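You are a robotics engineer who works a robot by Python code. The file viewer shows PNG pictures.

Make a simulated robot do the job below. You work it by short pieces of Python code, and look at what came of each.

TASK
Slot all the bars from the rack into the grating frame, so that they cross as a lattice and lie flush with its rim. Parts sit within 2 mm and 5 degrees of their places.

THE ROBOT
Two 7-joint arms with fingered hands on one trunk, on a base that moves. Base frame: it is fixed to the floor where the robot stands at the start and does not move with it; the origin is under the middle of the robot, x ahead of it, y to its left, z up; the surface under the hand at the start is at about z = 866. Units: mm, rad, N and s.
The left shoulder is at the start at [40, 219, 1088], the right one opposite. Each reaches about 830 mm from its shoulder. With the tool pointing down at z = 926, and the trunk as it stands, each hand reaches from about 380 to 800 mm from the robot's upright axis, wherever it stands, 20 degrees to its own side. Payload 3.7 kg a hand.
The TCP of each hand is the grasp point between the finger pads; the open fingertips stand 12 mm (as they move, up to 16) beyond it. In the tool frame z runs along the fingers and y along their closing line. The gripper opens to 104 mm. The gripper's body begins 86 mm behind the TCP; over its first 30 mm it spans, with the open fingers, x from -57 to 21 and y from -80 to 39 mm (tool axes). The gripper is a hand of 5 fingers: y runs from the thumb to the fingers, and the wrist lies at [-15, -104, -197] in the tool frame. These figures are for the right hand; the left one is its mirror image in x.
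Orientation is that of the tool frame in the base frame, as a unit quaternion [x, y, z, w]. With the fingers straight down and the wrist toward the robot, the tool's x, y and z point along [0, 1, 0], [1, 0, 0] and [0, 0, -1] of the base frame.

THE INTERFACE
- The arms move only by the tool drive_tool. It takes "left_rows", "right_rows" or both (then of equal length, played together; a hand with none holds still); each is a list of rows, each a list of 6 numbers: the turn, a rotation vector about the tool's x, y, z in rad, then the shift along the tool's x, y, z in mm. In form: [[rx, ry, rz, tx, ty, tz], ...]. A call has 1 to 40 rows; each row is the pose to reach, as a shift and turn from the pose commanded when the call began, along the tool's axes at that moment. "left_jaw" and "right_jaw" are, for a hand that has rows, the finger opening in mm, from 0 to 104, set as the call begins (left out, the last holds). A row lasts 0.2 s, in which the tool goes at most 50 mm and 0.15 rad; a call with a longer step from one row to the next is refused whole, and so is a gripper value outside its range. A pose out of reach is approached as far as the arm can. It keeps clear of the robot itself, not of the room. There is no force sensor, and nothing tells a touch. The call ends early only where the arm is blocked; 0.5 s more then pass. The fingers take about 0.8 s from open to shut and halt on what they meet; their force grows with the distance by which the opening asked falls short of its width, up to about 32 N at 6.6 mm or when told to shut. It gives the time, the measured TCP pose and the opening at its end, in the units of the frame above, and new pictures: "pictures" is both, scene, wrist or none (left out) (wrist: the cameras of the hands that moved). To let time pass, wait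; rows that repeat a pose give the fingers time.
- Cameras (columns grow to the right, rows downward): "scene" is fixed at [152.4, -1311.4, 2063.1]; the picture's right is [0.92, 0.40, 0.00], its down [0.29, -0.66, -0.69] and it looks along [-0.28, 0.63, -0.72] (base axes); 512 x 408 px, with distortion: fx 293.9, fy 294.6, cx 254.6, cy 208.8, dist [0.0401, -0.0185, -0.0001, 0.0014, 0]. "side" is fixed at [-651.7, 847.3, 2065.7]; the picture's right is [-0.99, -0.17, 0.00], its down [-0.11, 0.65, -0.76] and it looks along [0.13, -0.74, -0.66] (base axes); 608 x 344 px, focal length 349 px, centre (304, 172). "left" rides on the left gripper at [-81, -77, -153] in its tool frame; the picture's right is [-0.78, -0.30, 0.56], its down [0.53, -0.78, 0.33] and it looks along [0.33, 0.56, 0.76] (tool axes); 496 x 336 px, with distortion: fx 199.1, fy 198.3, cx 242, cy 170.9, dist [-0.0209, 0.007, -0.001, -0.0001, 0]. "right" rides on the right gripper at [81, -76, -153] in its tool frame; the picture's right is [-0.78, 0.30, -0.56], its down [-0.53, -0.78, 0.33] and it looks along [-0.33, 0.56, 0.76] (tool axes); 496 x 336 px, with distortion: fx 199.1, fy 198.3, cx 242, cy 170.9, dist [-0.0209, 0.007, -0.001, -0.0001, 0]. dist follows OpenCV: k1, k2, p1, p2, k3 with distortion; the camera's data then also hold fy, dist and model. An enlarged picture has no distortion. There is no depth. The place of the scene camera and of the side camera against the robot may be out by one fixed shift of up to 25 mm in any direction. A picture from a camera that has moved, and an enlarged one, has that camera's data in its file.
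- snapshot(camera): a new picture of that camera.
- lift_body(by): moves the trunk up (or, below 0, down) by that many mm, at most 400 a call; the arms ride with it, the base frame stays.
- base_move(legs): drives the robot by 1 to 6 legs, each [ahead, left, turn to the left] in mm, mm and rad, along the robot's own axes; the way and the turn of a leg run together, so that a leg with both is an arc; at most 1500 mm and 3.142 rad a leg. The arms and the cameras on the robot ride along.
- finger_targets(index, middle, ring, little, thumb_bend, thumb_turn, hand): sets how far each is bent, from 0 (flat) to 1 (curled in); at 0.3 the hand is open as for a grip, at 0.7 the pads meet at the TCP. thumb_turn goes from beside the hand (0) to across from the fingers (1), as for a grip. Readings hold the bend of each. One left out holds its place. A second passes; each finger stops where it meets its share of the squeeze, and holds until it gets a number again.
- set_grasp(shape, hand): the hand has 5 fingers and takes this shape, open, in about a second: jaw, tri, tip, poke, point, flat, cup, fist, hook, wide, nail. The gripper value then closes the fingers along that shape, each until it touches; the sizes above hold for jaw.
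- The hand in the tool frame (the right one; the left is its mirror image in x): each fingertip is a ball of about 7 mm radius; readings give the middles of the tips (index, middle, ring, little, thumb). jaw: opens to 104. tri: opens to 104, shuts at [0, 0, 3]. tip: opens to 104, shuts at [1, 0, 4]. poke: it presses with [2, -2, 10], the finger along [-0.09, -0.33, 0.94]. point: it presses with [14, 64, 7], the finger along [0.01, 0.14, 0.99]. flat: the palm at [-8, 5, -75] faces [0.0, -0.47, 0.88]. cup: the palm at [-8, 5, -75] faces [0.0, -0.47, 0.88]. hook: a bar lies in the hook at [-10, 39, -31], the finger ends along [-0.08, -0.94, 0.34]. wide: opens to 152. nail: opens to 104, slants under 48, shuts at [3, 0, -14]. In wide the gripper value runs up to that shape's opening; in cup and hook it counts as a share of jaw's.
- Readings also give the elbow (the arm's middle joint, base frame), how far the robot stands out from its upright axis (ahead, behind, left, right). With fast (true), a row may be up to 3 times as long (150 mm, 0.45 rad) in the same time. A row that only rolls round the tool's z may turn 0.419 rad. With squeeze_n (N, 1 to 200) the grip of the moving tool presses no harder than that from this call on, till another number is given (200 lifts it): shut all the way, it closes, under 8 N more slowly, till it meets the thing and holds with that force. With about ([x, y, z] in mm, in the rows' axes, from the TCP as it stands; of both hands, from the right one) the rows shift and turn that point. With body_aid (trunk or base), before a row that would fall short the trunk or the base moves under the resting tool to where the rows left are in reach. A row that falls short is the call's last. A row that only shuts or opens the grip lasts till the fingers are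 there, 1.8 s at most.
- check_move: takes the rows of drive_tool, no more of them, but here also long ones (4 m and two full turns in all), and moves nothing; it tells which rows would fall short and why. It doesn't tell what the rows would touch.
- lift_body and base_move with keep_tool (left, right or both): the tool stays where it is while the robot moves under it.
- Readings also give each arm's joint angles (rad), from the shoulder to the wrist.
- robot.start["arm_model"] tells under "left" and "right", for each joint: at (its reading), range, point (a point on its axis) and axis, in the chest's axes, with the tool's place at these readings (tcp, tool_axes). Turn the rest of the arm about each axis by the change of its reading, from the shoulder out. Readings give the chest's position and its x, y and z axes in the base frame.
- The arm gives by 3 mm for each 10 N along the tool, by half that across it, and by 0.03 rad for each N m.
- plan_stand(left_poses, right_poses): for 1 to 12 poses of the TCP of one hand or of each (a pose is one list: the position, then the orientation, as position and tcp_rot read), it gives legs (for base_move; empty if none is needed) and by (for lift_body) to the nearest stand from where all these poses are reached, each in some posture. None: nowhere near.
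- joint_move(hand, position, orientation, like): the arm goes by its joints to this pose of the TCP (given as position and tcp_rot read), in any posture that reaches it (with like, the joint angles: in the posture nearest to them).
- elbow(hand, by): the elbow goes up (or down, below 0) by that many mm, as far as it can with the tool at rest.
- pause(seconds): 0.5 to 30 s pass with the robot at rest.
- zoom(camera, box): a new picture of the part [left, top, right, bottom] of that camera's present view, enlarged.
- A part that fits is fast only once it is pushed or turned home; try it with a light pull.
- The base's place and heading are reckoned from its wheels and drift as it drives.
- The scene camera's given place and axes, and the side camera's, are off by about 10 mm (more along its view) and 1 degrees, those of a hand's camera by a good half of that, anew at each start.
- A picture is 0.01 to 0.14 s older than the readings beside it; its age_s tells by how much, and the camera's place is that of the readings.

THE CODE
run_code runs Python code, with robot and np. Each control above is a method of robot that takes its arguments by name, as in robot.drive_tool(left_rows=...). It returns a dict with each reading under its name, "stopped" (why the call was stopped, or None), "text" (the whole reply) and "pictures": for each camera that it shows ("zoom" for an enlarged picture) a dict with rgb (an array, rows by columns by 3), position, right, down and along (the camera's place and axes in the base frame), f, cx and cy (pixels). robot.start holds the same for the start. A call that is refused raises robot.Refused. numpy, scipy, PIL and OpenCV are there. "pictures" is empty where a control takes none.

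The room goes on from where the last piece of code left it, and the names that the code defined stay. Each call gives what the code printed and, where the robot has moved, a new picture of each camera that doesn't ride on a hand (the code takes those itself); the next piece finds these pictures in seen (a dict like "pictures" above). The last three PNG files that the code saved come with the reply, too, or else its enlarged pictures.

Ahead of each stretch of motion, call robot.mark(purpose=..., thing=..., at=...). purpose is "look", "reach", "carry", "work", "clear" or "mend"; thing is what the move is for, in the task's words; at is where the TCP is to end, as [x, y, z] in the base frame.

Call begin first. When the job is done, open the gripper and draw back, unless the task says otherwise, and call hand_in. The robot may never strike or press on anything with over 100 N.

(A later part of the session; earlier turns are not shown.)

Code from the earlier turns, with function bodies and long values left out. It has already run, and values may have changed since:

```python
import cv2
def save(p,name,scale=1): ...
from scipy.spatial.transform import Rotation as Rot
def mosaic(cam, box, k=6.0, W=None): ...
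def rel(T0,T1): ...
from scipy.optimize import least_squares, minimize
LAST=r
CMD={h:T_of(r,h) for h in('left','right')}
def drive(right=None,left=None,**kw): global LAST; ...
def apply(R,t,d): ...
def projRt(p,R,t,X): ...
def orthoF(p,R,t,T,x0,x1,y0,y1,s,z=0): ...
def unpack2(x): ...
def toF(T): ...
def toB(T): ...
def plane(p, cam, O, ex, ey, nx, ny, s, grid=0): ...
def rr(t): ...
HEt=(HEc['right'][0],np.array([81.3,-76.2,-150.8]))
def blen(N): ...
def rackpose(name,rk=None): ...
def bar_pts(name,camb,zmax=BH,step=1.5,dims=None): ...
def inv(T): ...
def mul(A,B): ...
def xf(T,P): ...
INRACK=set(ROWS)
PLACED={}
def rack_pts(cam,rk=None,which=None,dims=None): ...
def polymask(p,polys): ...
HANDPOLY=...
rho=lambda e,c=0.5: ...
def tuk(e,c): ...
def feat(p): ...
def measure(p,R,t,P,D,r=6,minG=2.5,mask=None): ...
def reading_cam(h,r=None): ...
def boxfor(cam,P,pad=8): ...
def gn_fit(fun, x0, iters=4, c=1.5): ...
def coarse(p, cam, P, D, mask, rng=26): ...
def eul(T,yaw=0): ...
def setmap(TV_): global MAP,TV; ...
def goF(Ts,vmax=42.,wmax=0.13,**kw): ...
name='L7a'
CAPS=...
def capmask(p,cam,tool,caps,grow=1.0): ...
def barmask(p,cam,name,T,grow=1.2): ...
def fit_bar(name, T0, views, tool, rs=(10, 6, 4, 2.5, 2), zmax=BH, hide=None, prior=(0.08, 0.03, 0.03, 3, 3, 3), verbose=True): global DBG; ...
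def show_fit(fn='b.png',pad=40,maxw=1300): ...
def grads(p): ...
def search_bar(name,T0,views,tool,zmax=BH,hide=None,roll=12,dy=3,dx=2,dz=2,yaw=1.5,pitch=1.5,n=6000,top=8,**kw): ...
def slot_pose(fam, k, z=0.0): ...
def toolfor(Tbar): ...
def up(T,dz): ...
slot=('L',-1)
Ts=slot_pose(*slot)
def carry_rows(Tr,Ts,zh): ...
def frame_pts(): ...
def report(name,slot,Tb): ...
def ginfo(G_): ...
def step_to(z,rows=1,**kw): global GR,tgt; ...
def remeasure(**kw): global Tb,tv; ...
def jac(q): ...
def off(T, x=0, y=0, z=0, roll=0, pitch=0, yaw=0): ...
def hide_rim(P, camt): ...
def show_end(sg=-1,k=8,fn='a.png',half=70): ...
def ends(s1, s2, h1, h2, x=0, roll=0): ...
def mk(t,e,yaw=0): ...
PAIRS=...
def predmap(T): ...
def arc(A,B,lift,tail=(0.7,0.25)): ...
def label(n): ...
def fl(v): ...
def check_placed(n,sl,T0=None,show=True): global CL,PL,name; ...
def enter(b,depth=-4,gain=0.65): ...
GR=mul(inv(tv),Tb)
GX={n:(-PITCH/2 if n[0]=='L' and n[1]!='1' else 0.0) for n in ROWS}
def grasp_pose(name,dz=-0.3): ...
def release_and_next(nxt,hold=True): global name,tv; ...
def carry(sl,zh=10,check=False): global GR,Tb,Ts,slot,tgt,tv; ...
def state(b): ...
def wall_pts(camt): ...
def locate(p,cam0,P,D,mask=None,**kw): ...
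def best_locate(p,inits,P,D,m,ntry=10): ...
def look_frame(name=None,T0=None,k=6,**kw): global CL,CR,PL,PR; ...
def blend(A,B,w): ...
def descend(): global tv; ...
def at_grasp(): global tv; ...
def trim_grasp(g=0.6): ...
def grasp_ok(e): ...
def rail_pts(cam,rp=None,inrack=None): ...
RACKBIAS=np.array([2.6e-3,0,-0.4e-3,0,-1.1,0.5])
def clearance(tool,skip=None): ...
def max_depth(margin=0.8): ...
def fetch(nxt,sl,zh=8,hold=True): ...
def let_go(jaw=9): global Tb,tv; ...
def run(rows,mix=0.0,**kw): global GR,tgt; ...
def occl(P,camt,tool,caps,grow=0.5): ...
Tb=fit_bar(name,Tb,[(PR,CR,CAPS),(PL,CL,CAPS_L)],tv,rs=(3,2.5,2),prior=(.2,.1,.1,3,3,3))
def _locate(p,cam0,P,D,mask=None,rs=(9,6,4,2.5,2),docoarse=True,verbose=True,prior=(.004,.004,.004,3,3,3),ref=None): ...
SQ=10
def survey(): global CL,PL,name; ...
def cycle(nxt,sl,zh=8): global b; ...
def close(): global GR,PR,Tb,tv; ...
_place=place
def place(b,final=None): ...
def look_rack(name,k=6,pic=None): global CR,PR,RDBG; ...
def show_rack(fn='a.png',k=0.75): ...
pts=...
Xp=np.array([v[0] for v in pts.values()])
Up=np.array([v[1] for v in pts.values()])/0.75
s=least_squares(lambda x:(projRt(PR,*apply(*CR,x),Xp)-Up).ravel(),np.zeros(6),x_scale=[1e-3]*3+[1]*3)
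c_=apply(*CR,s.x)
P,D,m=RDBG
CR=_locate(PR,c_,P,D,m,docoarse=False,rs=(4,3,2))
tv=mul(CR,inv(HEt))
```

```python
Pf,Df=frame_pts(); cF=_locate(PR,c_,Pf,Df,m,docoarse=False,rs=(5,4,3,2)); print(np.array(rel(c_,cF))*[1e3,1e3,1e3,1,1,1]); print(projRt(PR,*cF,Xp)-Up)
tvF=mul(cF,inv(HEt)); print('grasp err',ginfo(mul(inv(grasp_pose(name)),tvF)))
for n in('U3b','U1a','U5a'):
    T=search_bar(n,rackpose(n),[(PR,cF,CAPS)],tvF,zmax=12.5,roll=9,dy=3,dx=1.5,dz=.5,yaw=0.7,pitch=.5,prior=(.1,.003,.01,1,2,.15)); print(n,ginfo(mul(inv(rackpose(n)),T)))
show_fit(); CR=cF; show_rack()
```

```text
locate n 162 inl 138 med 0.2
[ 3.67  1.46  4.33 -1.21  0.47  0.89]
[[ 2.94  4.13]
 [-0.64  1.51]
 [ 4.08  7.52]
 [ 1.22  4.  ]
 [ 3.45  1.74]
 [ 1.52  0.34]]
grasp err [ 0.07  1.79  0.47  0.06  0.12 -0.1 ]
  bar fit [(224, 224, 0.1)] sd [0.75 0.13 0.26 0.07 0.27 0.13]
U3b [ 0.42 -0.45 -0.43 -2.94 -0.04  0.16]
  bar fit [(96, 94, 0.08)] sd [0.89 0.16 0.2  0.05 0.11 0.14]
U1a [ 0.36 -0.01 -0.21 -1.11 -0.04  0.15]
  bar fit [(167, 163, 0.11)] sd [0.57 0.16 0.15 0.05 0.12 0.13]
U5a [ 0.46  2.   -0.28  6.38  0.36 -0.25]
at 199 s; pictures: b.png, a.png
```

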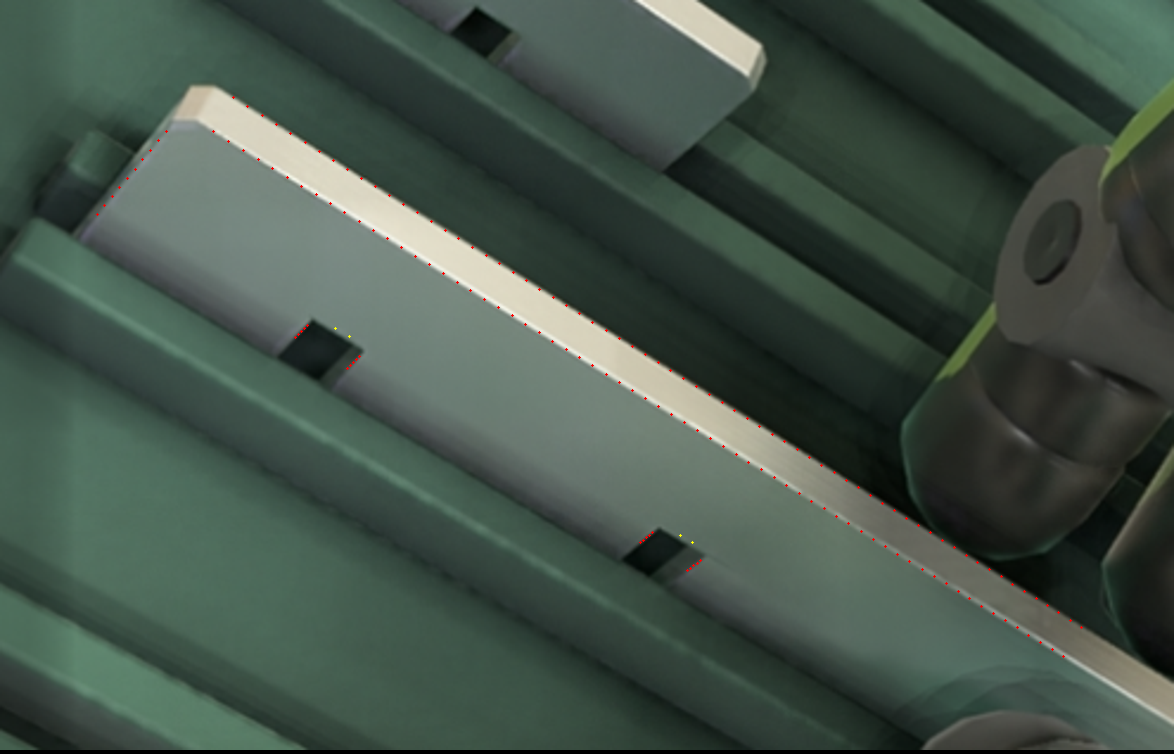

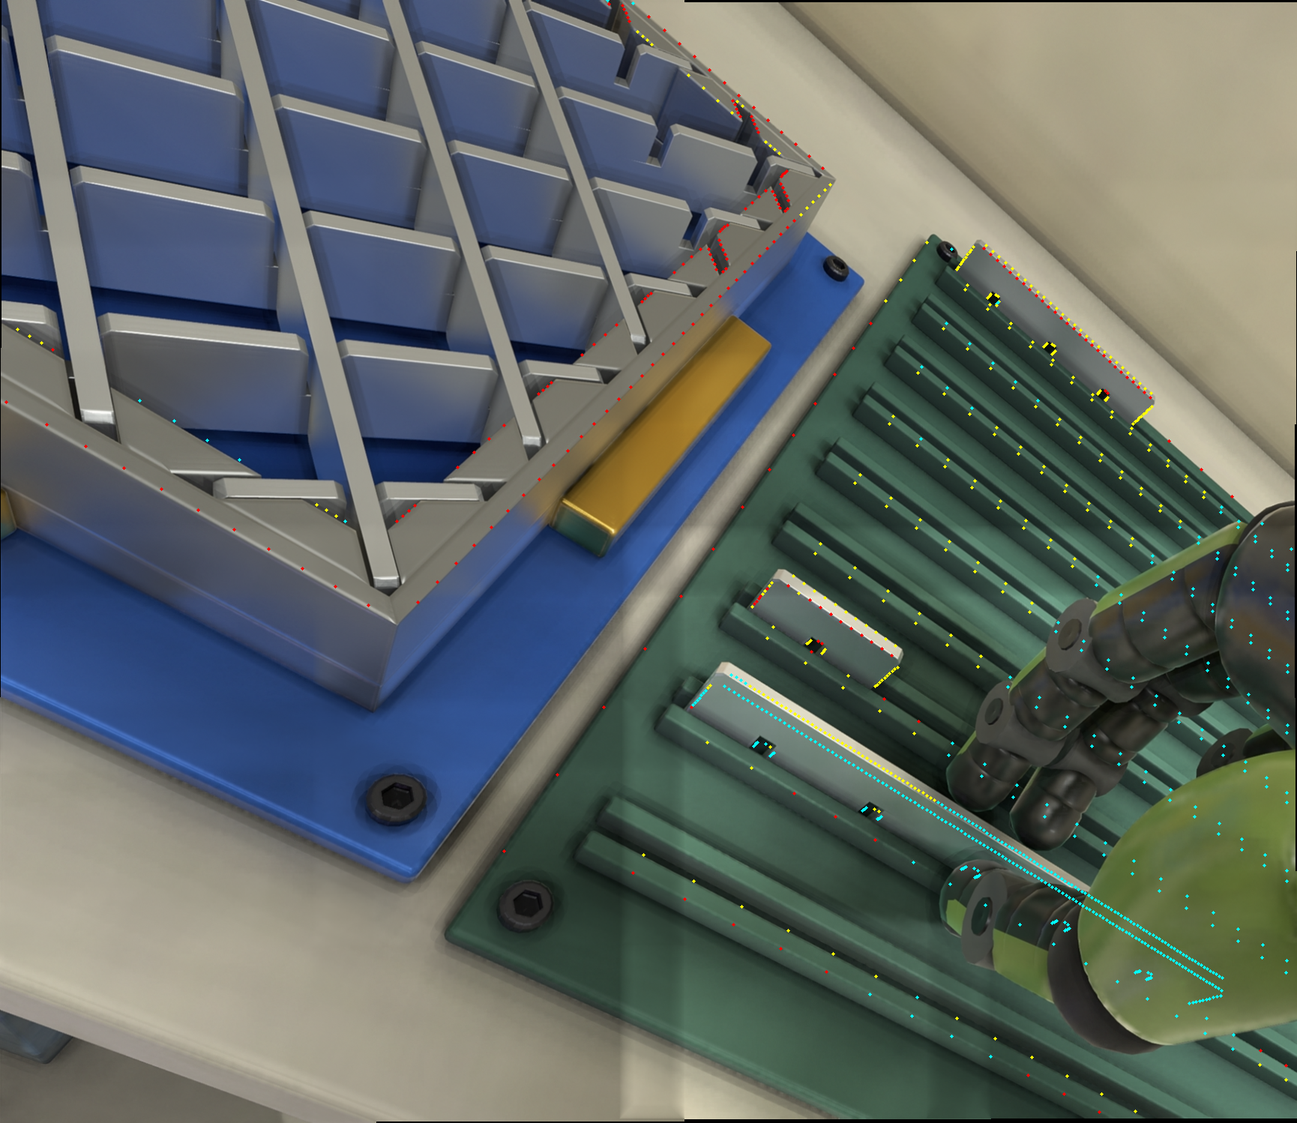

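```python
print('SQ',SQ,'GX',GX, 'INRACK',INRACK)
p=mosaic('right',[20,20,310,270],4); save(p,'a.png',1)
```

```text
SQ 10 GX {'L7a': np.float64(-12.960854585589805), 'U3a': 0.0, 'U5a': 0.0, 'L5a': np.float64(-12.960854585589805), 'U1a': 0.0, 'U9': 0.0, 'L3a': np.float64(-12.960854585589805), 'L7b': np.float64(-12.960854585589805), 'L1a': -4.8, 'U1b': 0.0, 'U7a': 0.0, 'L3b': np.float64(-12.960854585589805), 'L9': np.float64(-12.960854585589805), 'L1b': -4.8, 'L5b': np.float64(-12.960854585589805), 'U5b': 0.0, 'U3b': 0.0, 'U7b': 0.0} INRACK {'U1b', 'U5a', 'U3b', 'U1a', 'U3a'}
at 199 s; pictures: a.png
```

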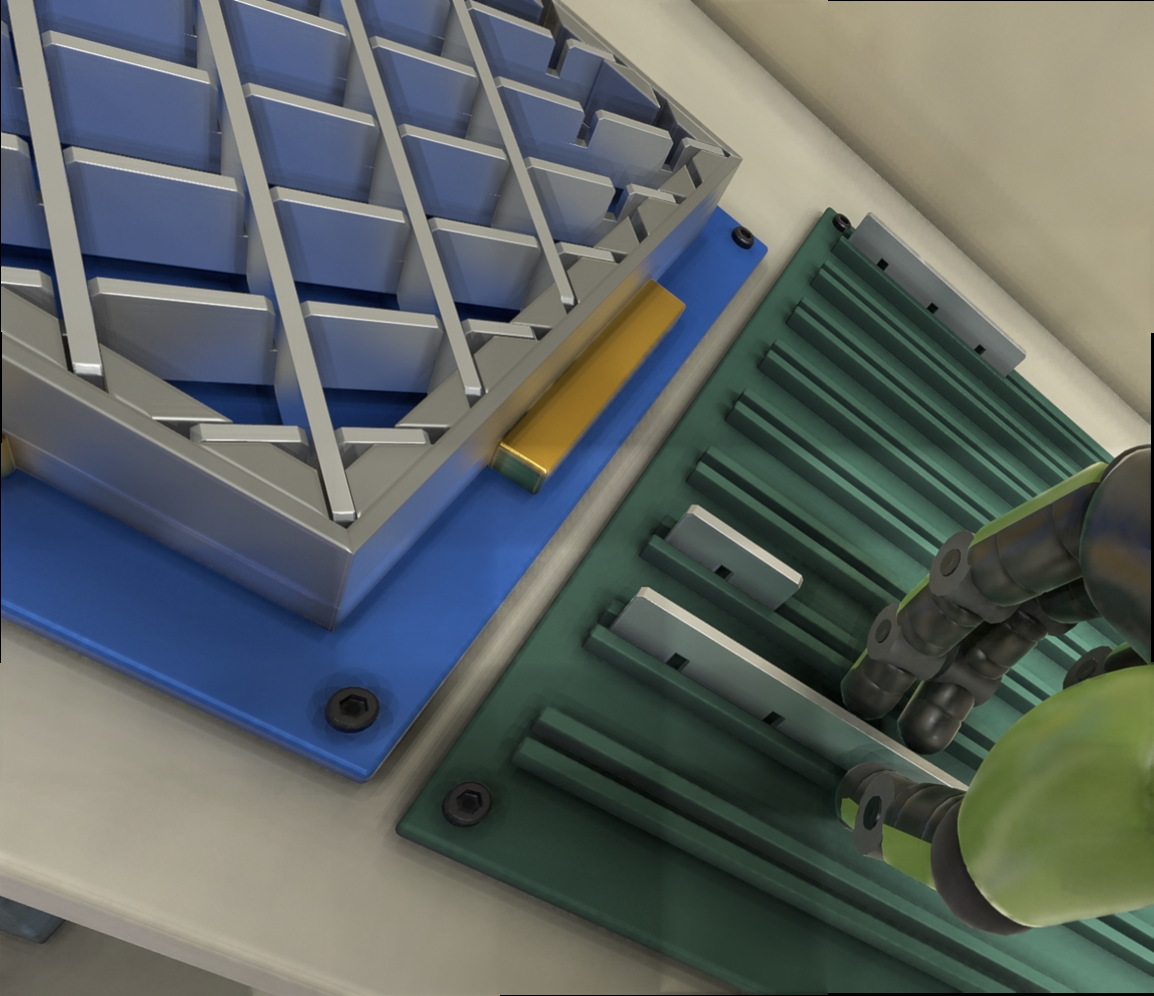

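```python
for c,v in PAIRS[-6:]:
    b_=toB(v); print(np.round(c[1],1), np.round(c[1]-b_[1],2), np.round(Rot.from_matrix(c[0]@b_[0].T).as_rotvec()*1000,1))
b_=toB(tvF); c=CMD['right']; print('F',np.round(c[1]-b_[1],2), np.round(Rot.from_matrix(c[0]@b_[0].T).as_rotvec()*1000,1))
tv=tvF
robot.mark(purpose='reach',thing=label(name),at=fl(CMD['right'][1]))
close(); show_fit(maxw=900)
```

```text
[ 580.3 -292.3  883.4] [-1.79 -6.2  -5.02] [ 3.7  8.2 -3.5]
[543.5  37.6 918.5] [-0.36 -4.73 -5.27] [ 6.   3.1 -7.4]
[543.4  38.8 914.4] [-1.01 -5.   -5.32] [-1.2  3.9 -1. ]
[ 426.5 -110.   898.7] [ 0.75 -3.09 -4.23] [ 3.7  4.1 -0.4]
[ 427.6 -109.3  884.3] [ 0.82 -3.76 -5.59] [5.2 6.1 1.6]
[ 428.3 -109.4  883.7] [-2.36 -2.61 -3.89] [ 3.8  3.2 -2.9]
F [-1.47 -3.59 -5.02] [ 2.1  3.2 -1.7]
right t 200.2 cmd [ 428.26 -109.35  883.7 ] read [426.6, -109.3, 885.3] err mrad [-3.5  1.7 -1.7] gap 0.3
  tips [[9.0, 6.4, 4.4], [-9.1, 5.6, 2.6]] [0.0, -7.3, 2.2]
  bar fit [(164, 155, 0.19)] sd [0.55 0.27 0.23 0.04 0.12 0.13]
  bar in rack [ 0.51  2.16 -0.29  4.46  0.27 -0.03] in tool [ 0.44  0.43 -0.75 12.4   0.16  0.1 ]
at 200 s; pictures: scene, side, b.png
```

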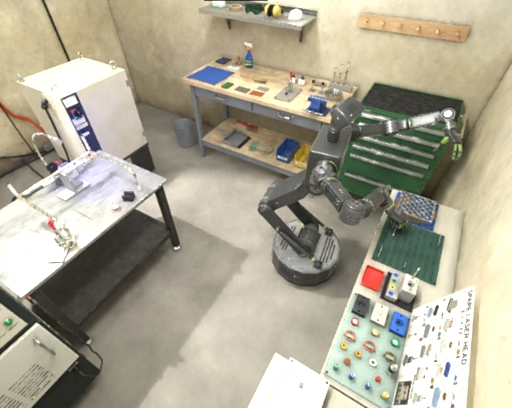

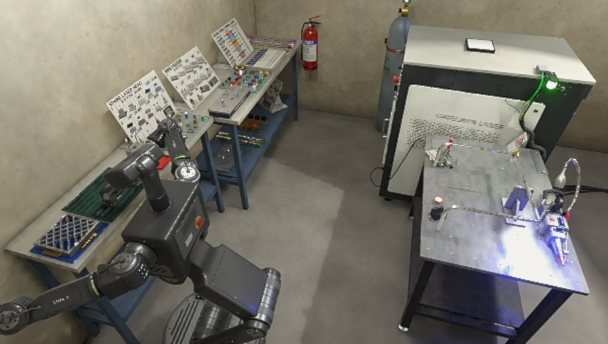

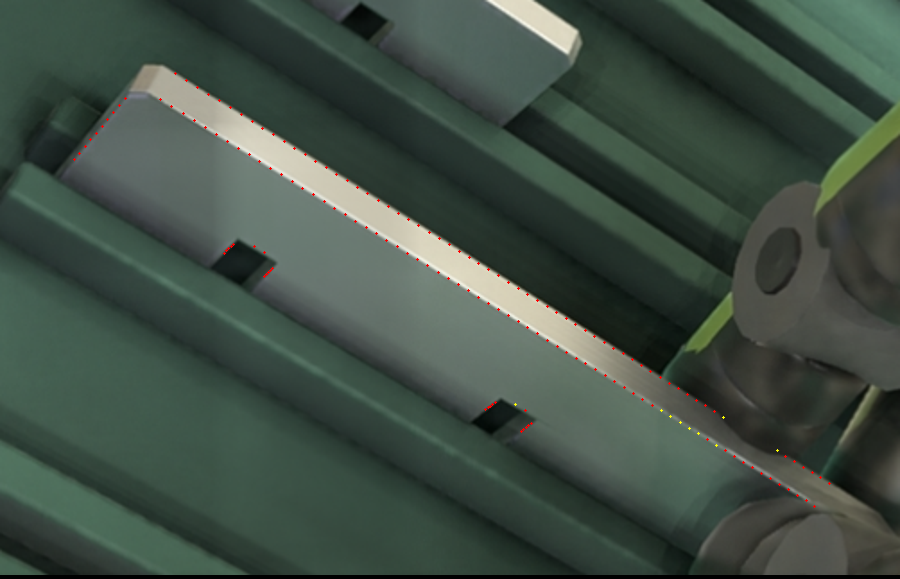

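```python
PAIRS[-1]=(CMD['right'],tvF)
b=carry(('U',-2),8,check=True)
```

```text
right t 201.3 cmd [ 426.23 -109.68  916.39] read [425.9, -108.6, 917.2] err mrad [ 0.  -0.1 -4.6] gap 0.8
  rack fix score 240 vs readings [-1.59 -2.94  2.46  0.62  1.08 -1.17]  bar in tool [ 0.27 -6.47 31.16]
  bar fit [(216, 196, 0.1)] sd [0.15 0.43 0.29 0.08 0.23 0.32]
  lifted, in tool [ 0.81 -0.89 -2.9   7.26 -0.5   0.21]
right t 203.4 cmd [479.83 119.12 919.75] read [477.2, 122.7, 920.4] err mrad [-3.6  3.8 -4.4] gap 0.7
  q [1.803, -0.079, -1.801, 1.395, -1.876, 1.894, -0.86] [[9.0, 6.4, 4.4], [-9.1, 5.6, 2.6]] [0.2, -7.1, 2.4]
  wide search
  locate n 296 inl 276 med 0.17
  locate n 314 inl 303 med 0.15
  bar fit [(215, 192, 0.11), (227, 177, 0.14)] sd [0.09 0.2  0.14 0.06 0.11 0.15]
  bottom: side -0.40 +0.65  along +0.31  height +6.27 +5.24 | roll,pitch,yaw [ 0.42  0.45 -0.47]
  in tool [ 0.66 -0.21 -1.91  7.66 -0.17 -0.33] tool err [ 0.28 -0.69  1.28  0.02  0.15  0.11]
at 203 s; pictures: scene, side, b.png
```

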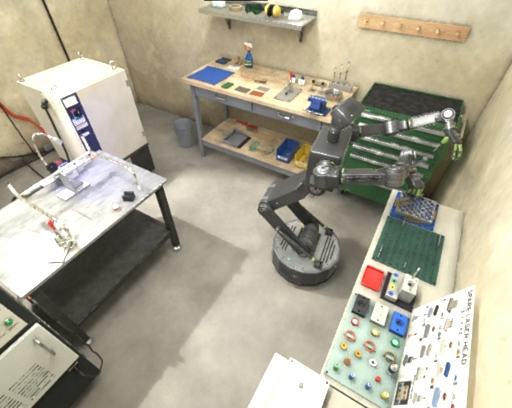

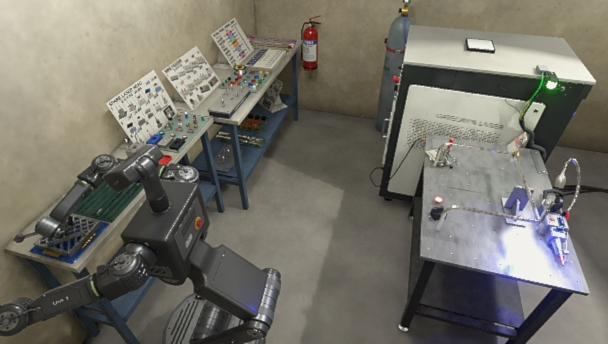

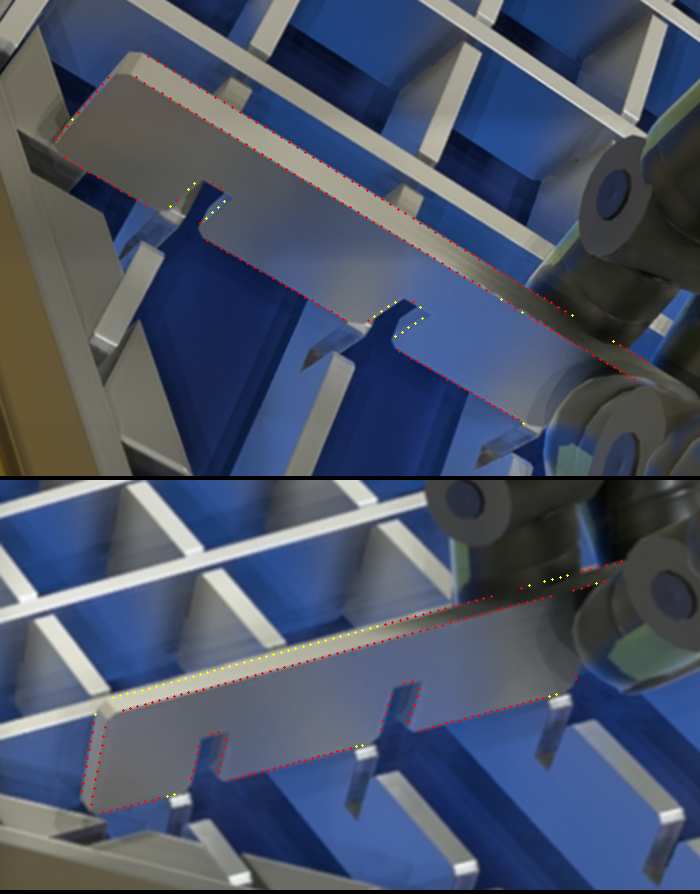

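```python
b,ok=place(b); print(ok)
if ok: b=let_go()
```

```text
right t 204.3 cmd [479.64 119.23 916.13] read [476.9, 123.1, 917.8] err mrad [-1.4  1.  -2.7] gap 0.2
  q [1.754, -0.082, -1.763, 1.377, -1.93, 1.939, -0.876] [[9.0, 6.4, 4.4], [-9.1, 5.6, 2.6]] [-0.4, -8.1, 2.9]
  locate n 289 inl 271 med 0.17
  locate n 293 inl 277 med 0.14
  bar fit [(217, 206, 0.06), (230, 221, 0.06)] sd [0.08 0.18 0.13 0.04 0.1  0.14]
  bottom: side +0.14 -0.63  along +0.09  height +2.25 +2.67 | roll,pitch,yaw [-0.17 -0.18  0.34]
  in tool [ 0.44 -0.1  -1.47  7.44 -0.2   0.04] tool err [ 0.37 -0.68 -0.38  0.05 -0.17 -0.06]
right t 205.2 cmd [479.76 118.88 911.97] read [477.6, 122.1, 915.1] err mrad [-6.8 -1.3 -1.4] gap 0.2
  q [1.749, -0.08, -1.768, 1.377, -1.934, 1.934, -0.874] [[9.0, 6.4, 4.4], [-9.1, 5.6, 2.6]] [-0.4, -8.1, 2.9]
  locate n 287 inl 266 med 0.17
  locate n 285 inl 275 med 0.15
  bar fit [(208, 195, 0.08), (219, 210, 0.08)] sd [0.09 0.2  0.14 0.05 0.11 0.15]
  bottom: side +1.42 +0.95  along +0.23  height -0.85 -0.60 | roll,pitch,yaw [-0.23 -0.11  0.21]
  in tool [ 0.47 -0.02 -1.4   7.43 -0.1  -0.09] tool err [ 0.21  1.09 -0.9  -0.21 -0.24  0.18]
CONTACT
False
at 205 s; pictures: scene, side, b.png
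```

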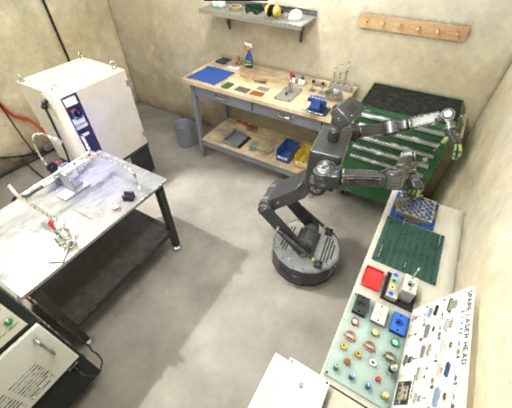

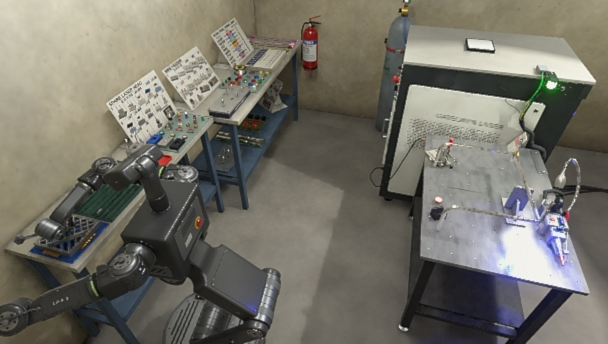

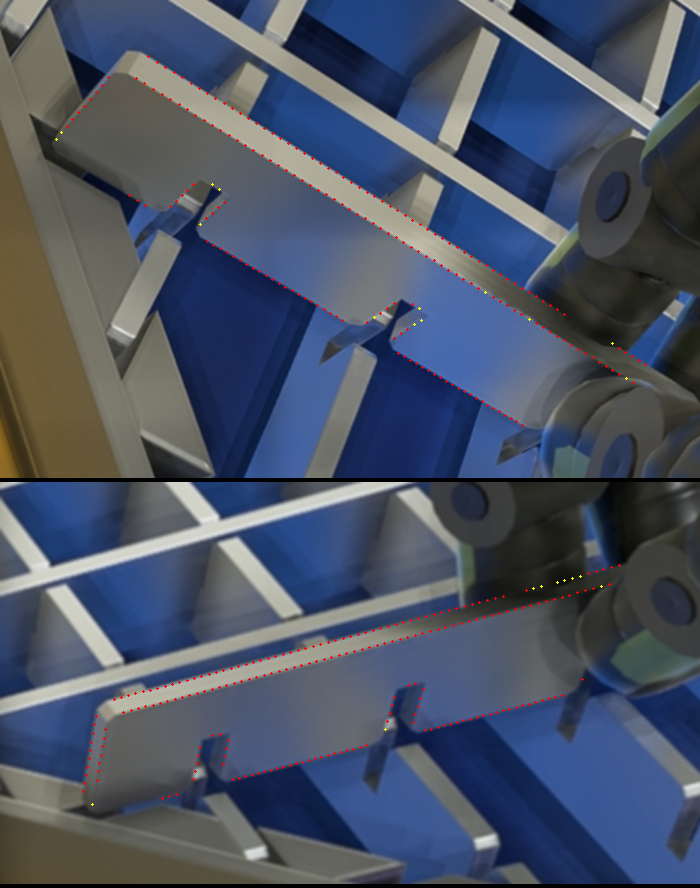

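```python
run([ends(0.6,0.4,-0.6,-0.5,0.1),ends(0.35,0.2,-1.0,-1.0,0.1),ends(0.35,0.2,-2.5,-2.5,0.1)]); b=remeasure(hide=hide_rim,yaw=2.5,pitch=2.5)
```

```text
right t 206.0 cmd [479.11 119.44 910.2 ] read [476.9, 122.3, 910.8] err mrad [-4.7  2.8  1.2] gap 0.2
  q [1.745, -0.077, -1.766, 1.391, -1.937, 1.929, -0.859] [[9.0, 6.4, 4.4], [-9.1, 5.6, 2.6]] [-0.4, -8.1, 2.9]
  locate n 285 inl 269 med 0.17
  locate n 280 inl 272 med 0.14
  bar fit [(201, 192, 0.06), (209, 203, 0.08)] sd [0.09 0.2  0.15 0.05 0.11 0.15]
  bottom: side -0.10 -0.91  along -0.19  height -3.21 -3.77 | roll,pitch,yaw [0.08 0.25 0.36]
  in tool [ 0.47 -0.12 -1.52  7.4  -0.27  0.08] tool err [-0.37 -0.77  1.01  0.1   0.39  0.16]
at 206 s; pictures: scene, side, b.png
```

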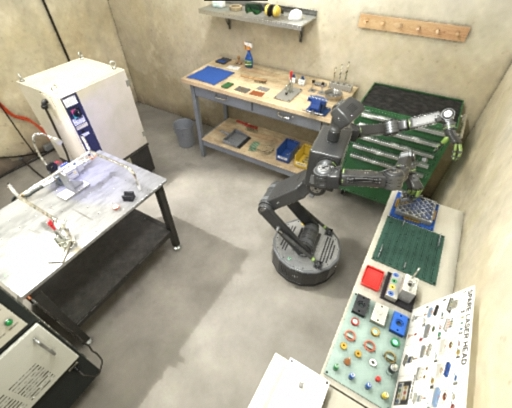

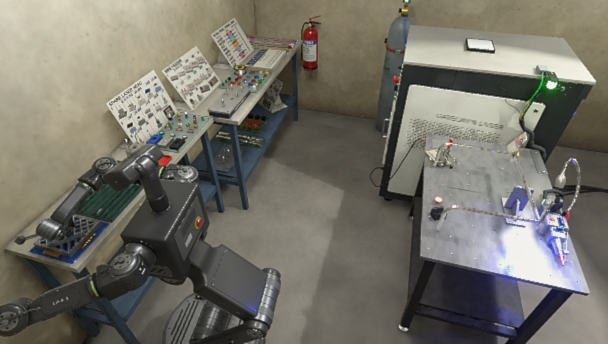

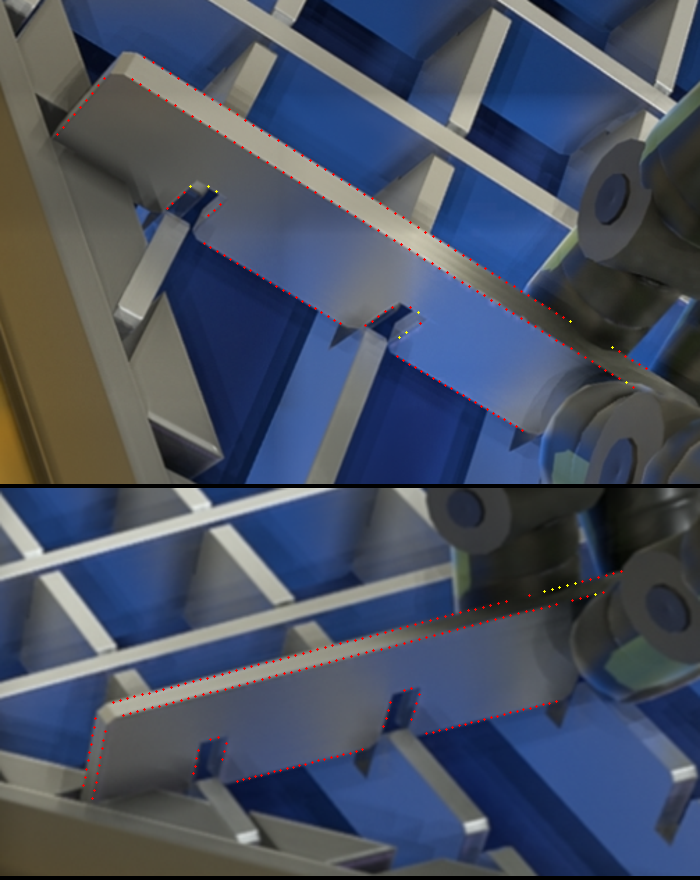

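```python
print(max_depth(0.5))
b,ok=place(b); print(ok)
if ok: b=let_go()
```

```text
-5.5
CONTACT
right t 206.7 cmd [479.56 119.25 909.89] read [477.8, 122.2, 912.0] err mrad [-3.2  7.1 -2.1] gap 0.2
  q [1.747, -0.073, -1.768, 1.393, -1.939, 1.923, -0.867] [[9.0, 6.4, 4.4], [-9.1, 5.6, 2.6]] [-0.4, -8.1, 2.9]
  locate n 283 inl 268 med 0.17
  locate n 280 inl 271 med 0.15
  bar fit [(205, 197, 0.08), (209, 200, 0.1)] sd [0.1  0.2  0.15 0.05 0.12 0.15]
  bottom: side +0.62 -0.32  along +0.32  height -2.52 -3.20 | roll,pitch,yaw [1.49 0.31 0.41]
  in tool [ 0.48 -0.11 -1.66  8.82 -0.17  0.65] tool err [ 0.26  0.83 -0.69  0.06  0.21 -0.22]
right t 207.4 cmd [479.09 119.62 907.77] read [477.7, 120.9, 907.9] err mrad [-2.   4.  -6.2] gap 0.2
  q [1.747, -0.087, -1.784, 1.389, -1.95, 1.929, -0.871] [[9.3, 5.5, 4.3], [-8.9, 4.4, 3.1]] [-0.4, -8.1, 2.9]
  locate n 281 inl 264 med 0.18
  locate n 283 inl 275 med 0.14
  bar fit [(193, 190, 0.07), (198, 192, 0.07)] sd [0.1  0.23 0.17 0.05 0.13 0.18]
  bottom: side +0.72 -0.07  along +0.01  height -5.08 -5.65 | roll,pitch,yaw [-0.46  0.25  0.35]
  in tool [ 0.29 -0.19 -1.37  8.36  0.19  1.07] tool err [ 0.01  0.14  0.09  0.01 -0.12 -0.18]
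True
right t 208.5 cmd [479.09 119.62 907.77] read [477.7, 121.0, 908.4] err mrad [-2.7  6.  -8. ] gap 8.4
  bar fit [(134, 133, 0.12), (111, 111, 0.07)] sd [0.13 0.44 0.3  1.   0.19 0.27]
  share 0.89  bottom: side -0.03 +0.09  along +0.67  height -19.94 -20.08 | roll,pitch,yaw [-0.19  0.06 -0.05]
at 209 s; pictures: scene, side, b.png
```

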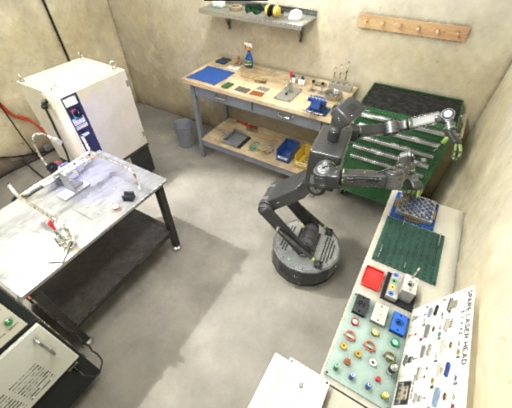

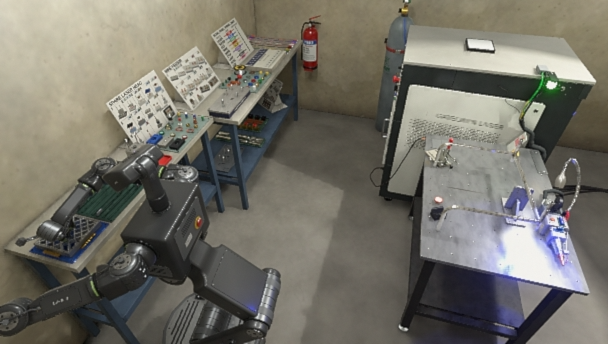

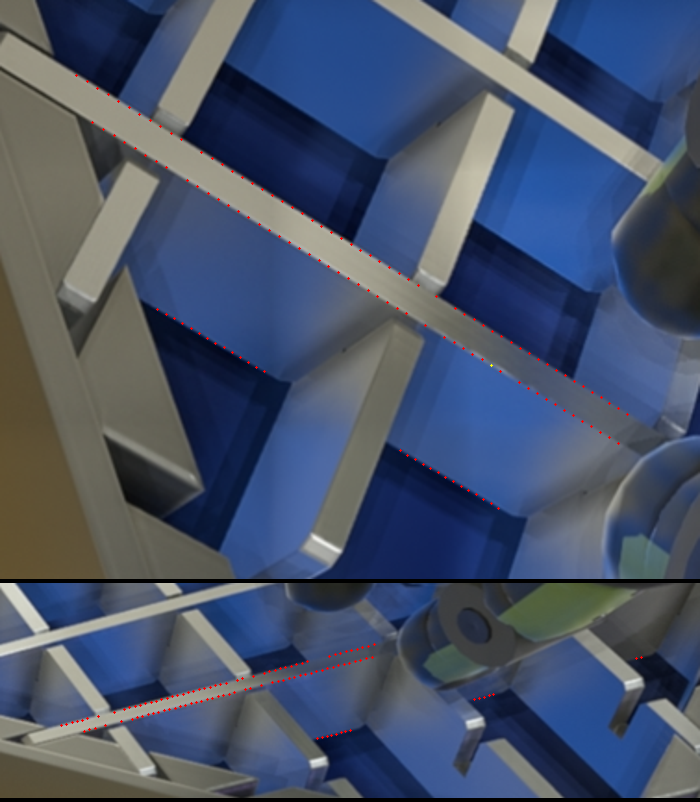

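```python
PLACED[name]=(slot,Ts)
release_and_next('U3b',False); show_rack()
```

```text
right t 209.4 cmd [479.09 119.62 912.77] read [478.0, 121.9, 915.3] err mrad [-2.7  6.  -8. ] gap 9.8
right t 212.3 cmd [ 630.32 -108.93  898.06] read [627.3, -106.5, 900.2] err mrad [-5.6 -4.4 -2.9] gap 9.7
  rack fix score 155 vs readings [ 0.91 -0.23 -0.55 -0.59  0.53  0.12]  bar in tool [ 0.39 -0.36 15.19]
  hover err [-0.35 -1.74 -0.63 -0.19 -0.15 -0.04]
at 212 s; pictures: scene, side, a.png
```

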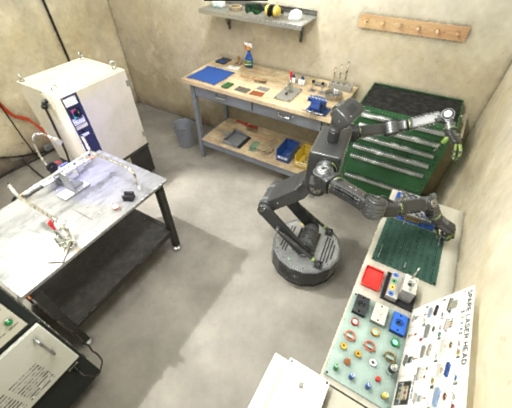

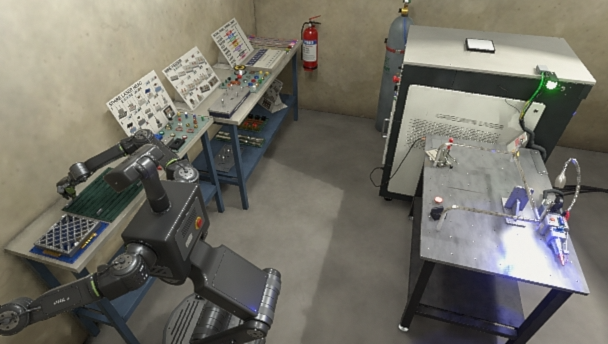

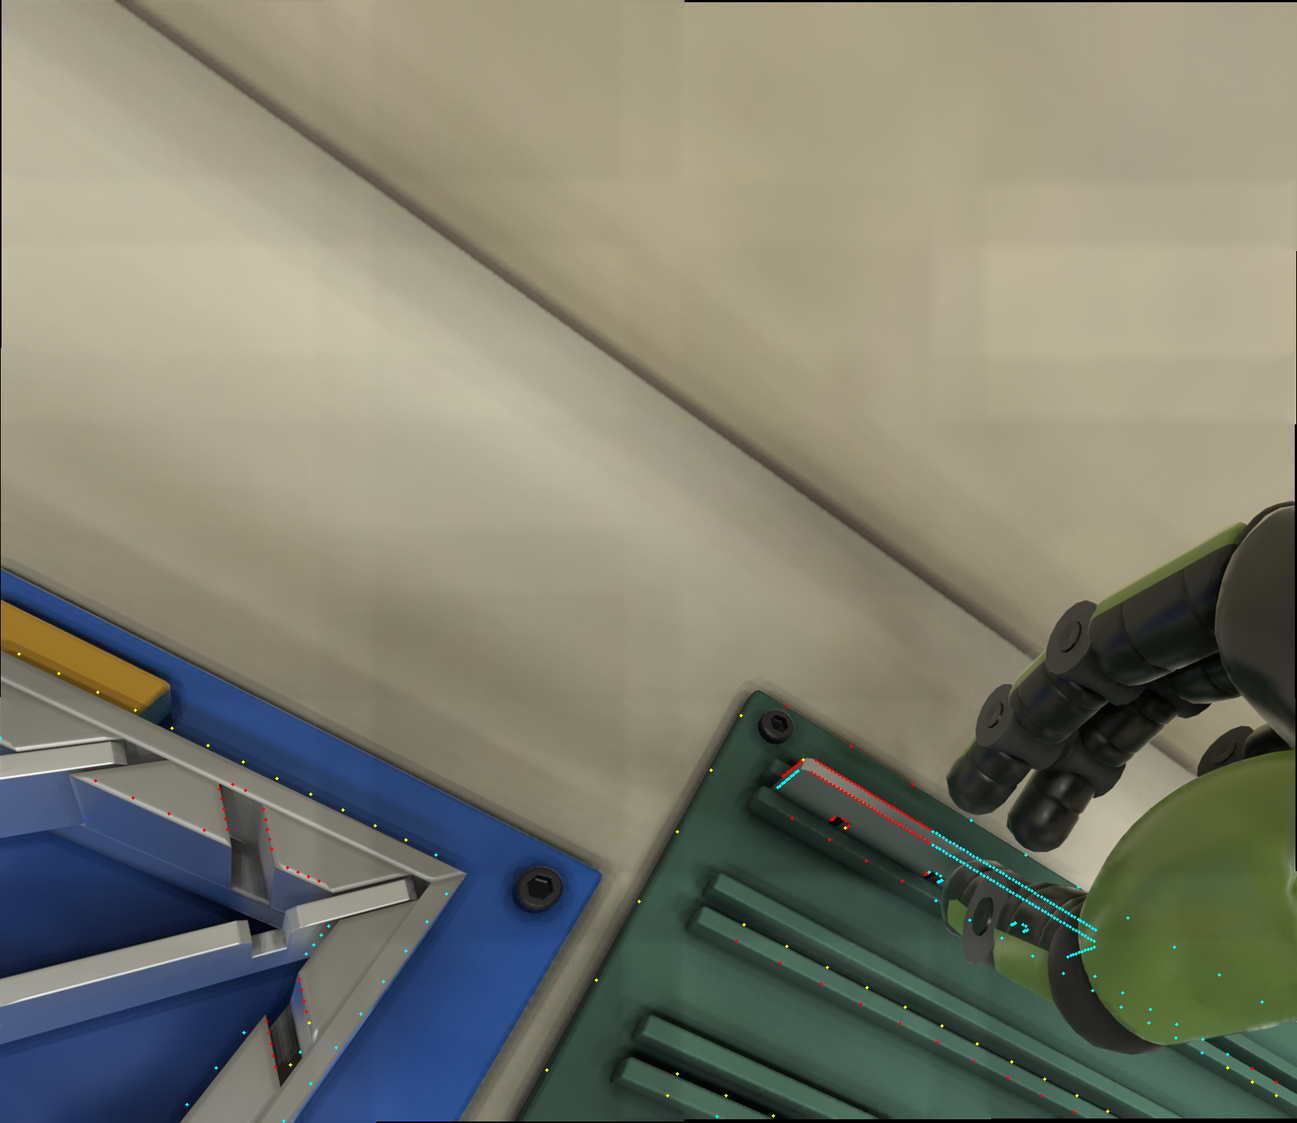

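```python
pic=mosaic('right',[0,130,310,336],6)
tv0=tv
tv=look_rack(name,pic=pic); print(ginfo(mul(inv(up(grasp_pose(name),15)),tv))); show_rack(k=0.8)
```

```text
rack fix score 181 vs readings [ 0.52  1.43 -1.05 -0.95  0.4   0.16]  bar in tool [ 0.36 -0.41 15.17]
[-0.3  -1.7  -0.61 -0.22 -0.24 -0.02]
at 212 s; pictures: a.png
```

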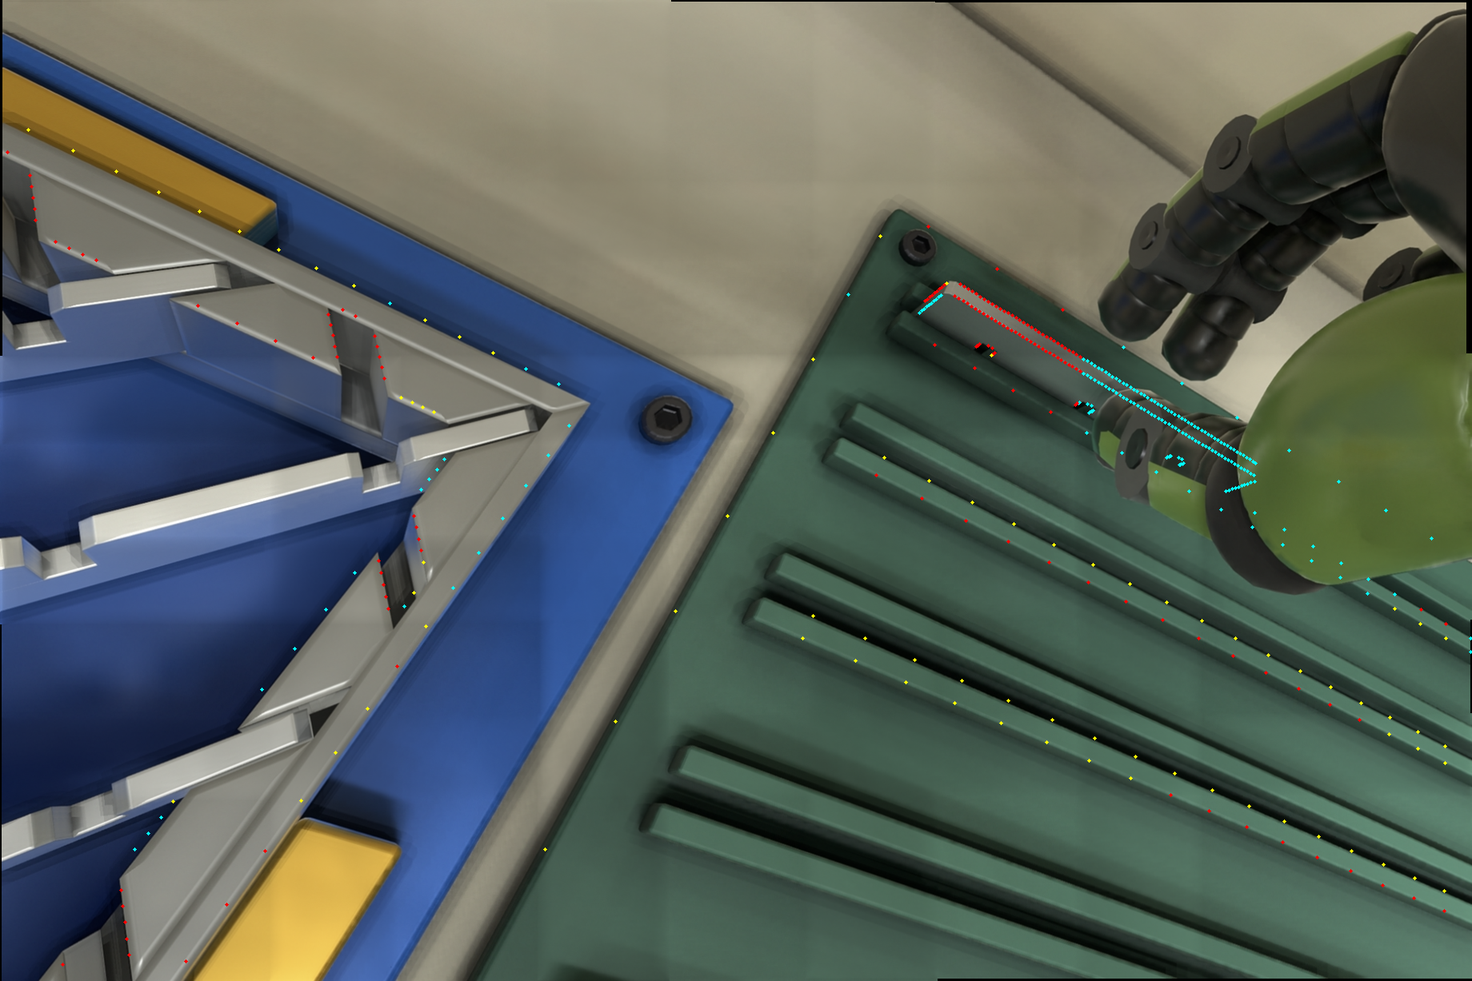

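```python
def fix_static(pic,verbose=True):
    global PR,CR,RDBG
    cam0=reading_cam('right'); cam1=apply(*cam0,RACKBIAS)
    Pf,Df=frame_pts(); Pr,Dr,kk=rail_pts(cam0); P=np.r_[Pf,Pr[kk]];D=np.r_[Df,Dr[kk]]
    PR=pic; m=polymask(PR,[HANDPOLY])
    for n_ in INRACK: m|=barmask(PR,cam1,n_,rackpose(n_),2)
    if name not in INRACK and name not in PLACED: m|=barmask(PR,cam1,name,mul(mul(cam1,inv(HEt)),GR),5)
    def sc(c_):
        mm,n,w=measure(PR,*c_,P,D,r=2,mask=m); return (w*np.exp(-0.5*(((projRt(PR,*c_,P)-mm)*n).sum(1)/0.6)**2)).sum()
    pr=dict(prior=(.002,.002,.002,1.5,1.5,1.5),ref=cam1,verbose=False)
    res=[]; rs=np.random.RandomState(0)
    for i in range(24):
        c_=apply(*cam1,rs.randn(6)*[.003,.003,.003,1,1,1.5]*(i>0)); c_=_locate(PR,c_,P,D,m,docoarse=i%2==0,rs=(10,6,4,2.5,2),**pr); res.append((sc(c_),c_))
    res.sort(key=lambda a:-a[0])
    if verbose:
        for s_,c_ in res[:5]: print('  %.0f'%s_,np.round(np.array(rel(cam1,c_))*[1e3,1e3,1e3,1,1,1],2), np.round(xf(inv(mul(c_,inv(HEt))),rackpose(name)[1]),2))
    CR=res[0][1]; RDBG=(P,D,m); return mul(CR,inv(HEt))
tvS=fix_static(pic); print(ginfo(mul(inv(up(grasp_pose(name),15)),tvS))); show_rack(k=0.8)
Tb_=search_bar(name,rackpose(name),[(PR,CR,CAPS)],tvS,zmax=12.5,roll=7,dy=2,dx=1.0,dz=.4,yaw=0.5,pitch=1,prior=(.05,.01,.005,.3,1,.15)); print(ginfo(mul(inv(rackpose(name)),Tb_)))
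```

```text
115 [-4.4   0.48 -2.31 -0.92 -0.89  0.27] [ 0.08 -0.58 15.3 ]
  115 [-4.37  0.53 -2.32 -0.92 -0.89  0.27] [ 0.08 -0.58 15.3 ]
  115 [-4.4   0.47 -2.3  -0.92 -0.89  0.27] [ 0.08 -0.58 15.3 ]
  115 [-4.37  0.52 -2.31 -0.92 -0.89  0.27] [ 0.08 -0.58 15.3 ]
  115 [-4.37  0.53 -2.31 -0.92 -0.89  0.27] [ 0.08 -0.58 15.3 ]
[ 0.01 -1.45 -0.74  0.05 -0.33  0.07]
  bar fit [(112, 112, 0.22)] sd [0.54 0.32 0.19 0.08 0.1  0.14]
[ 0.27  0.14 -0.17  0.1  -0.    0.05]
at 212 s; pictures: a.png
```

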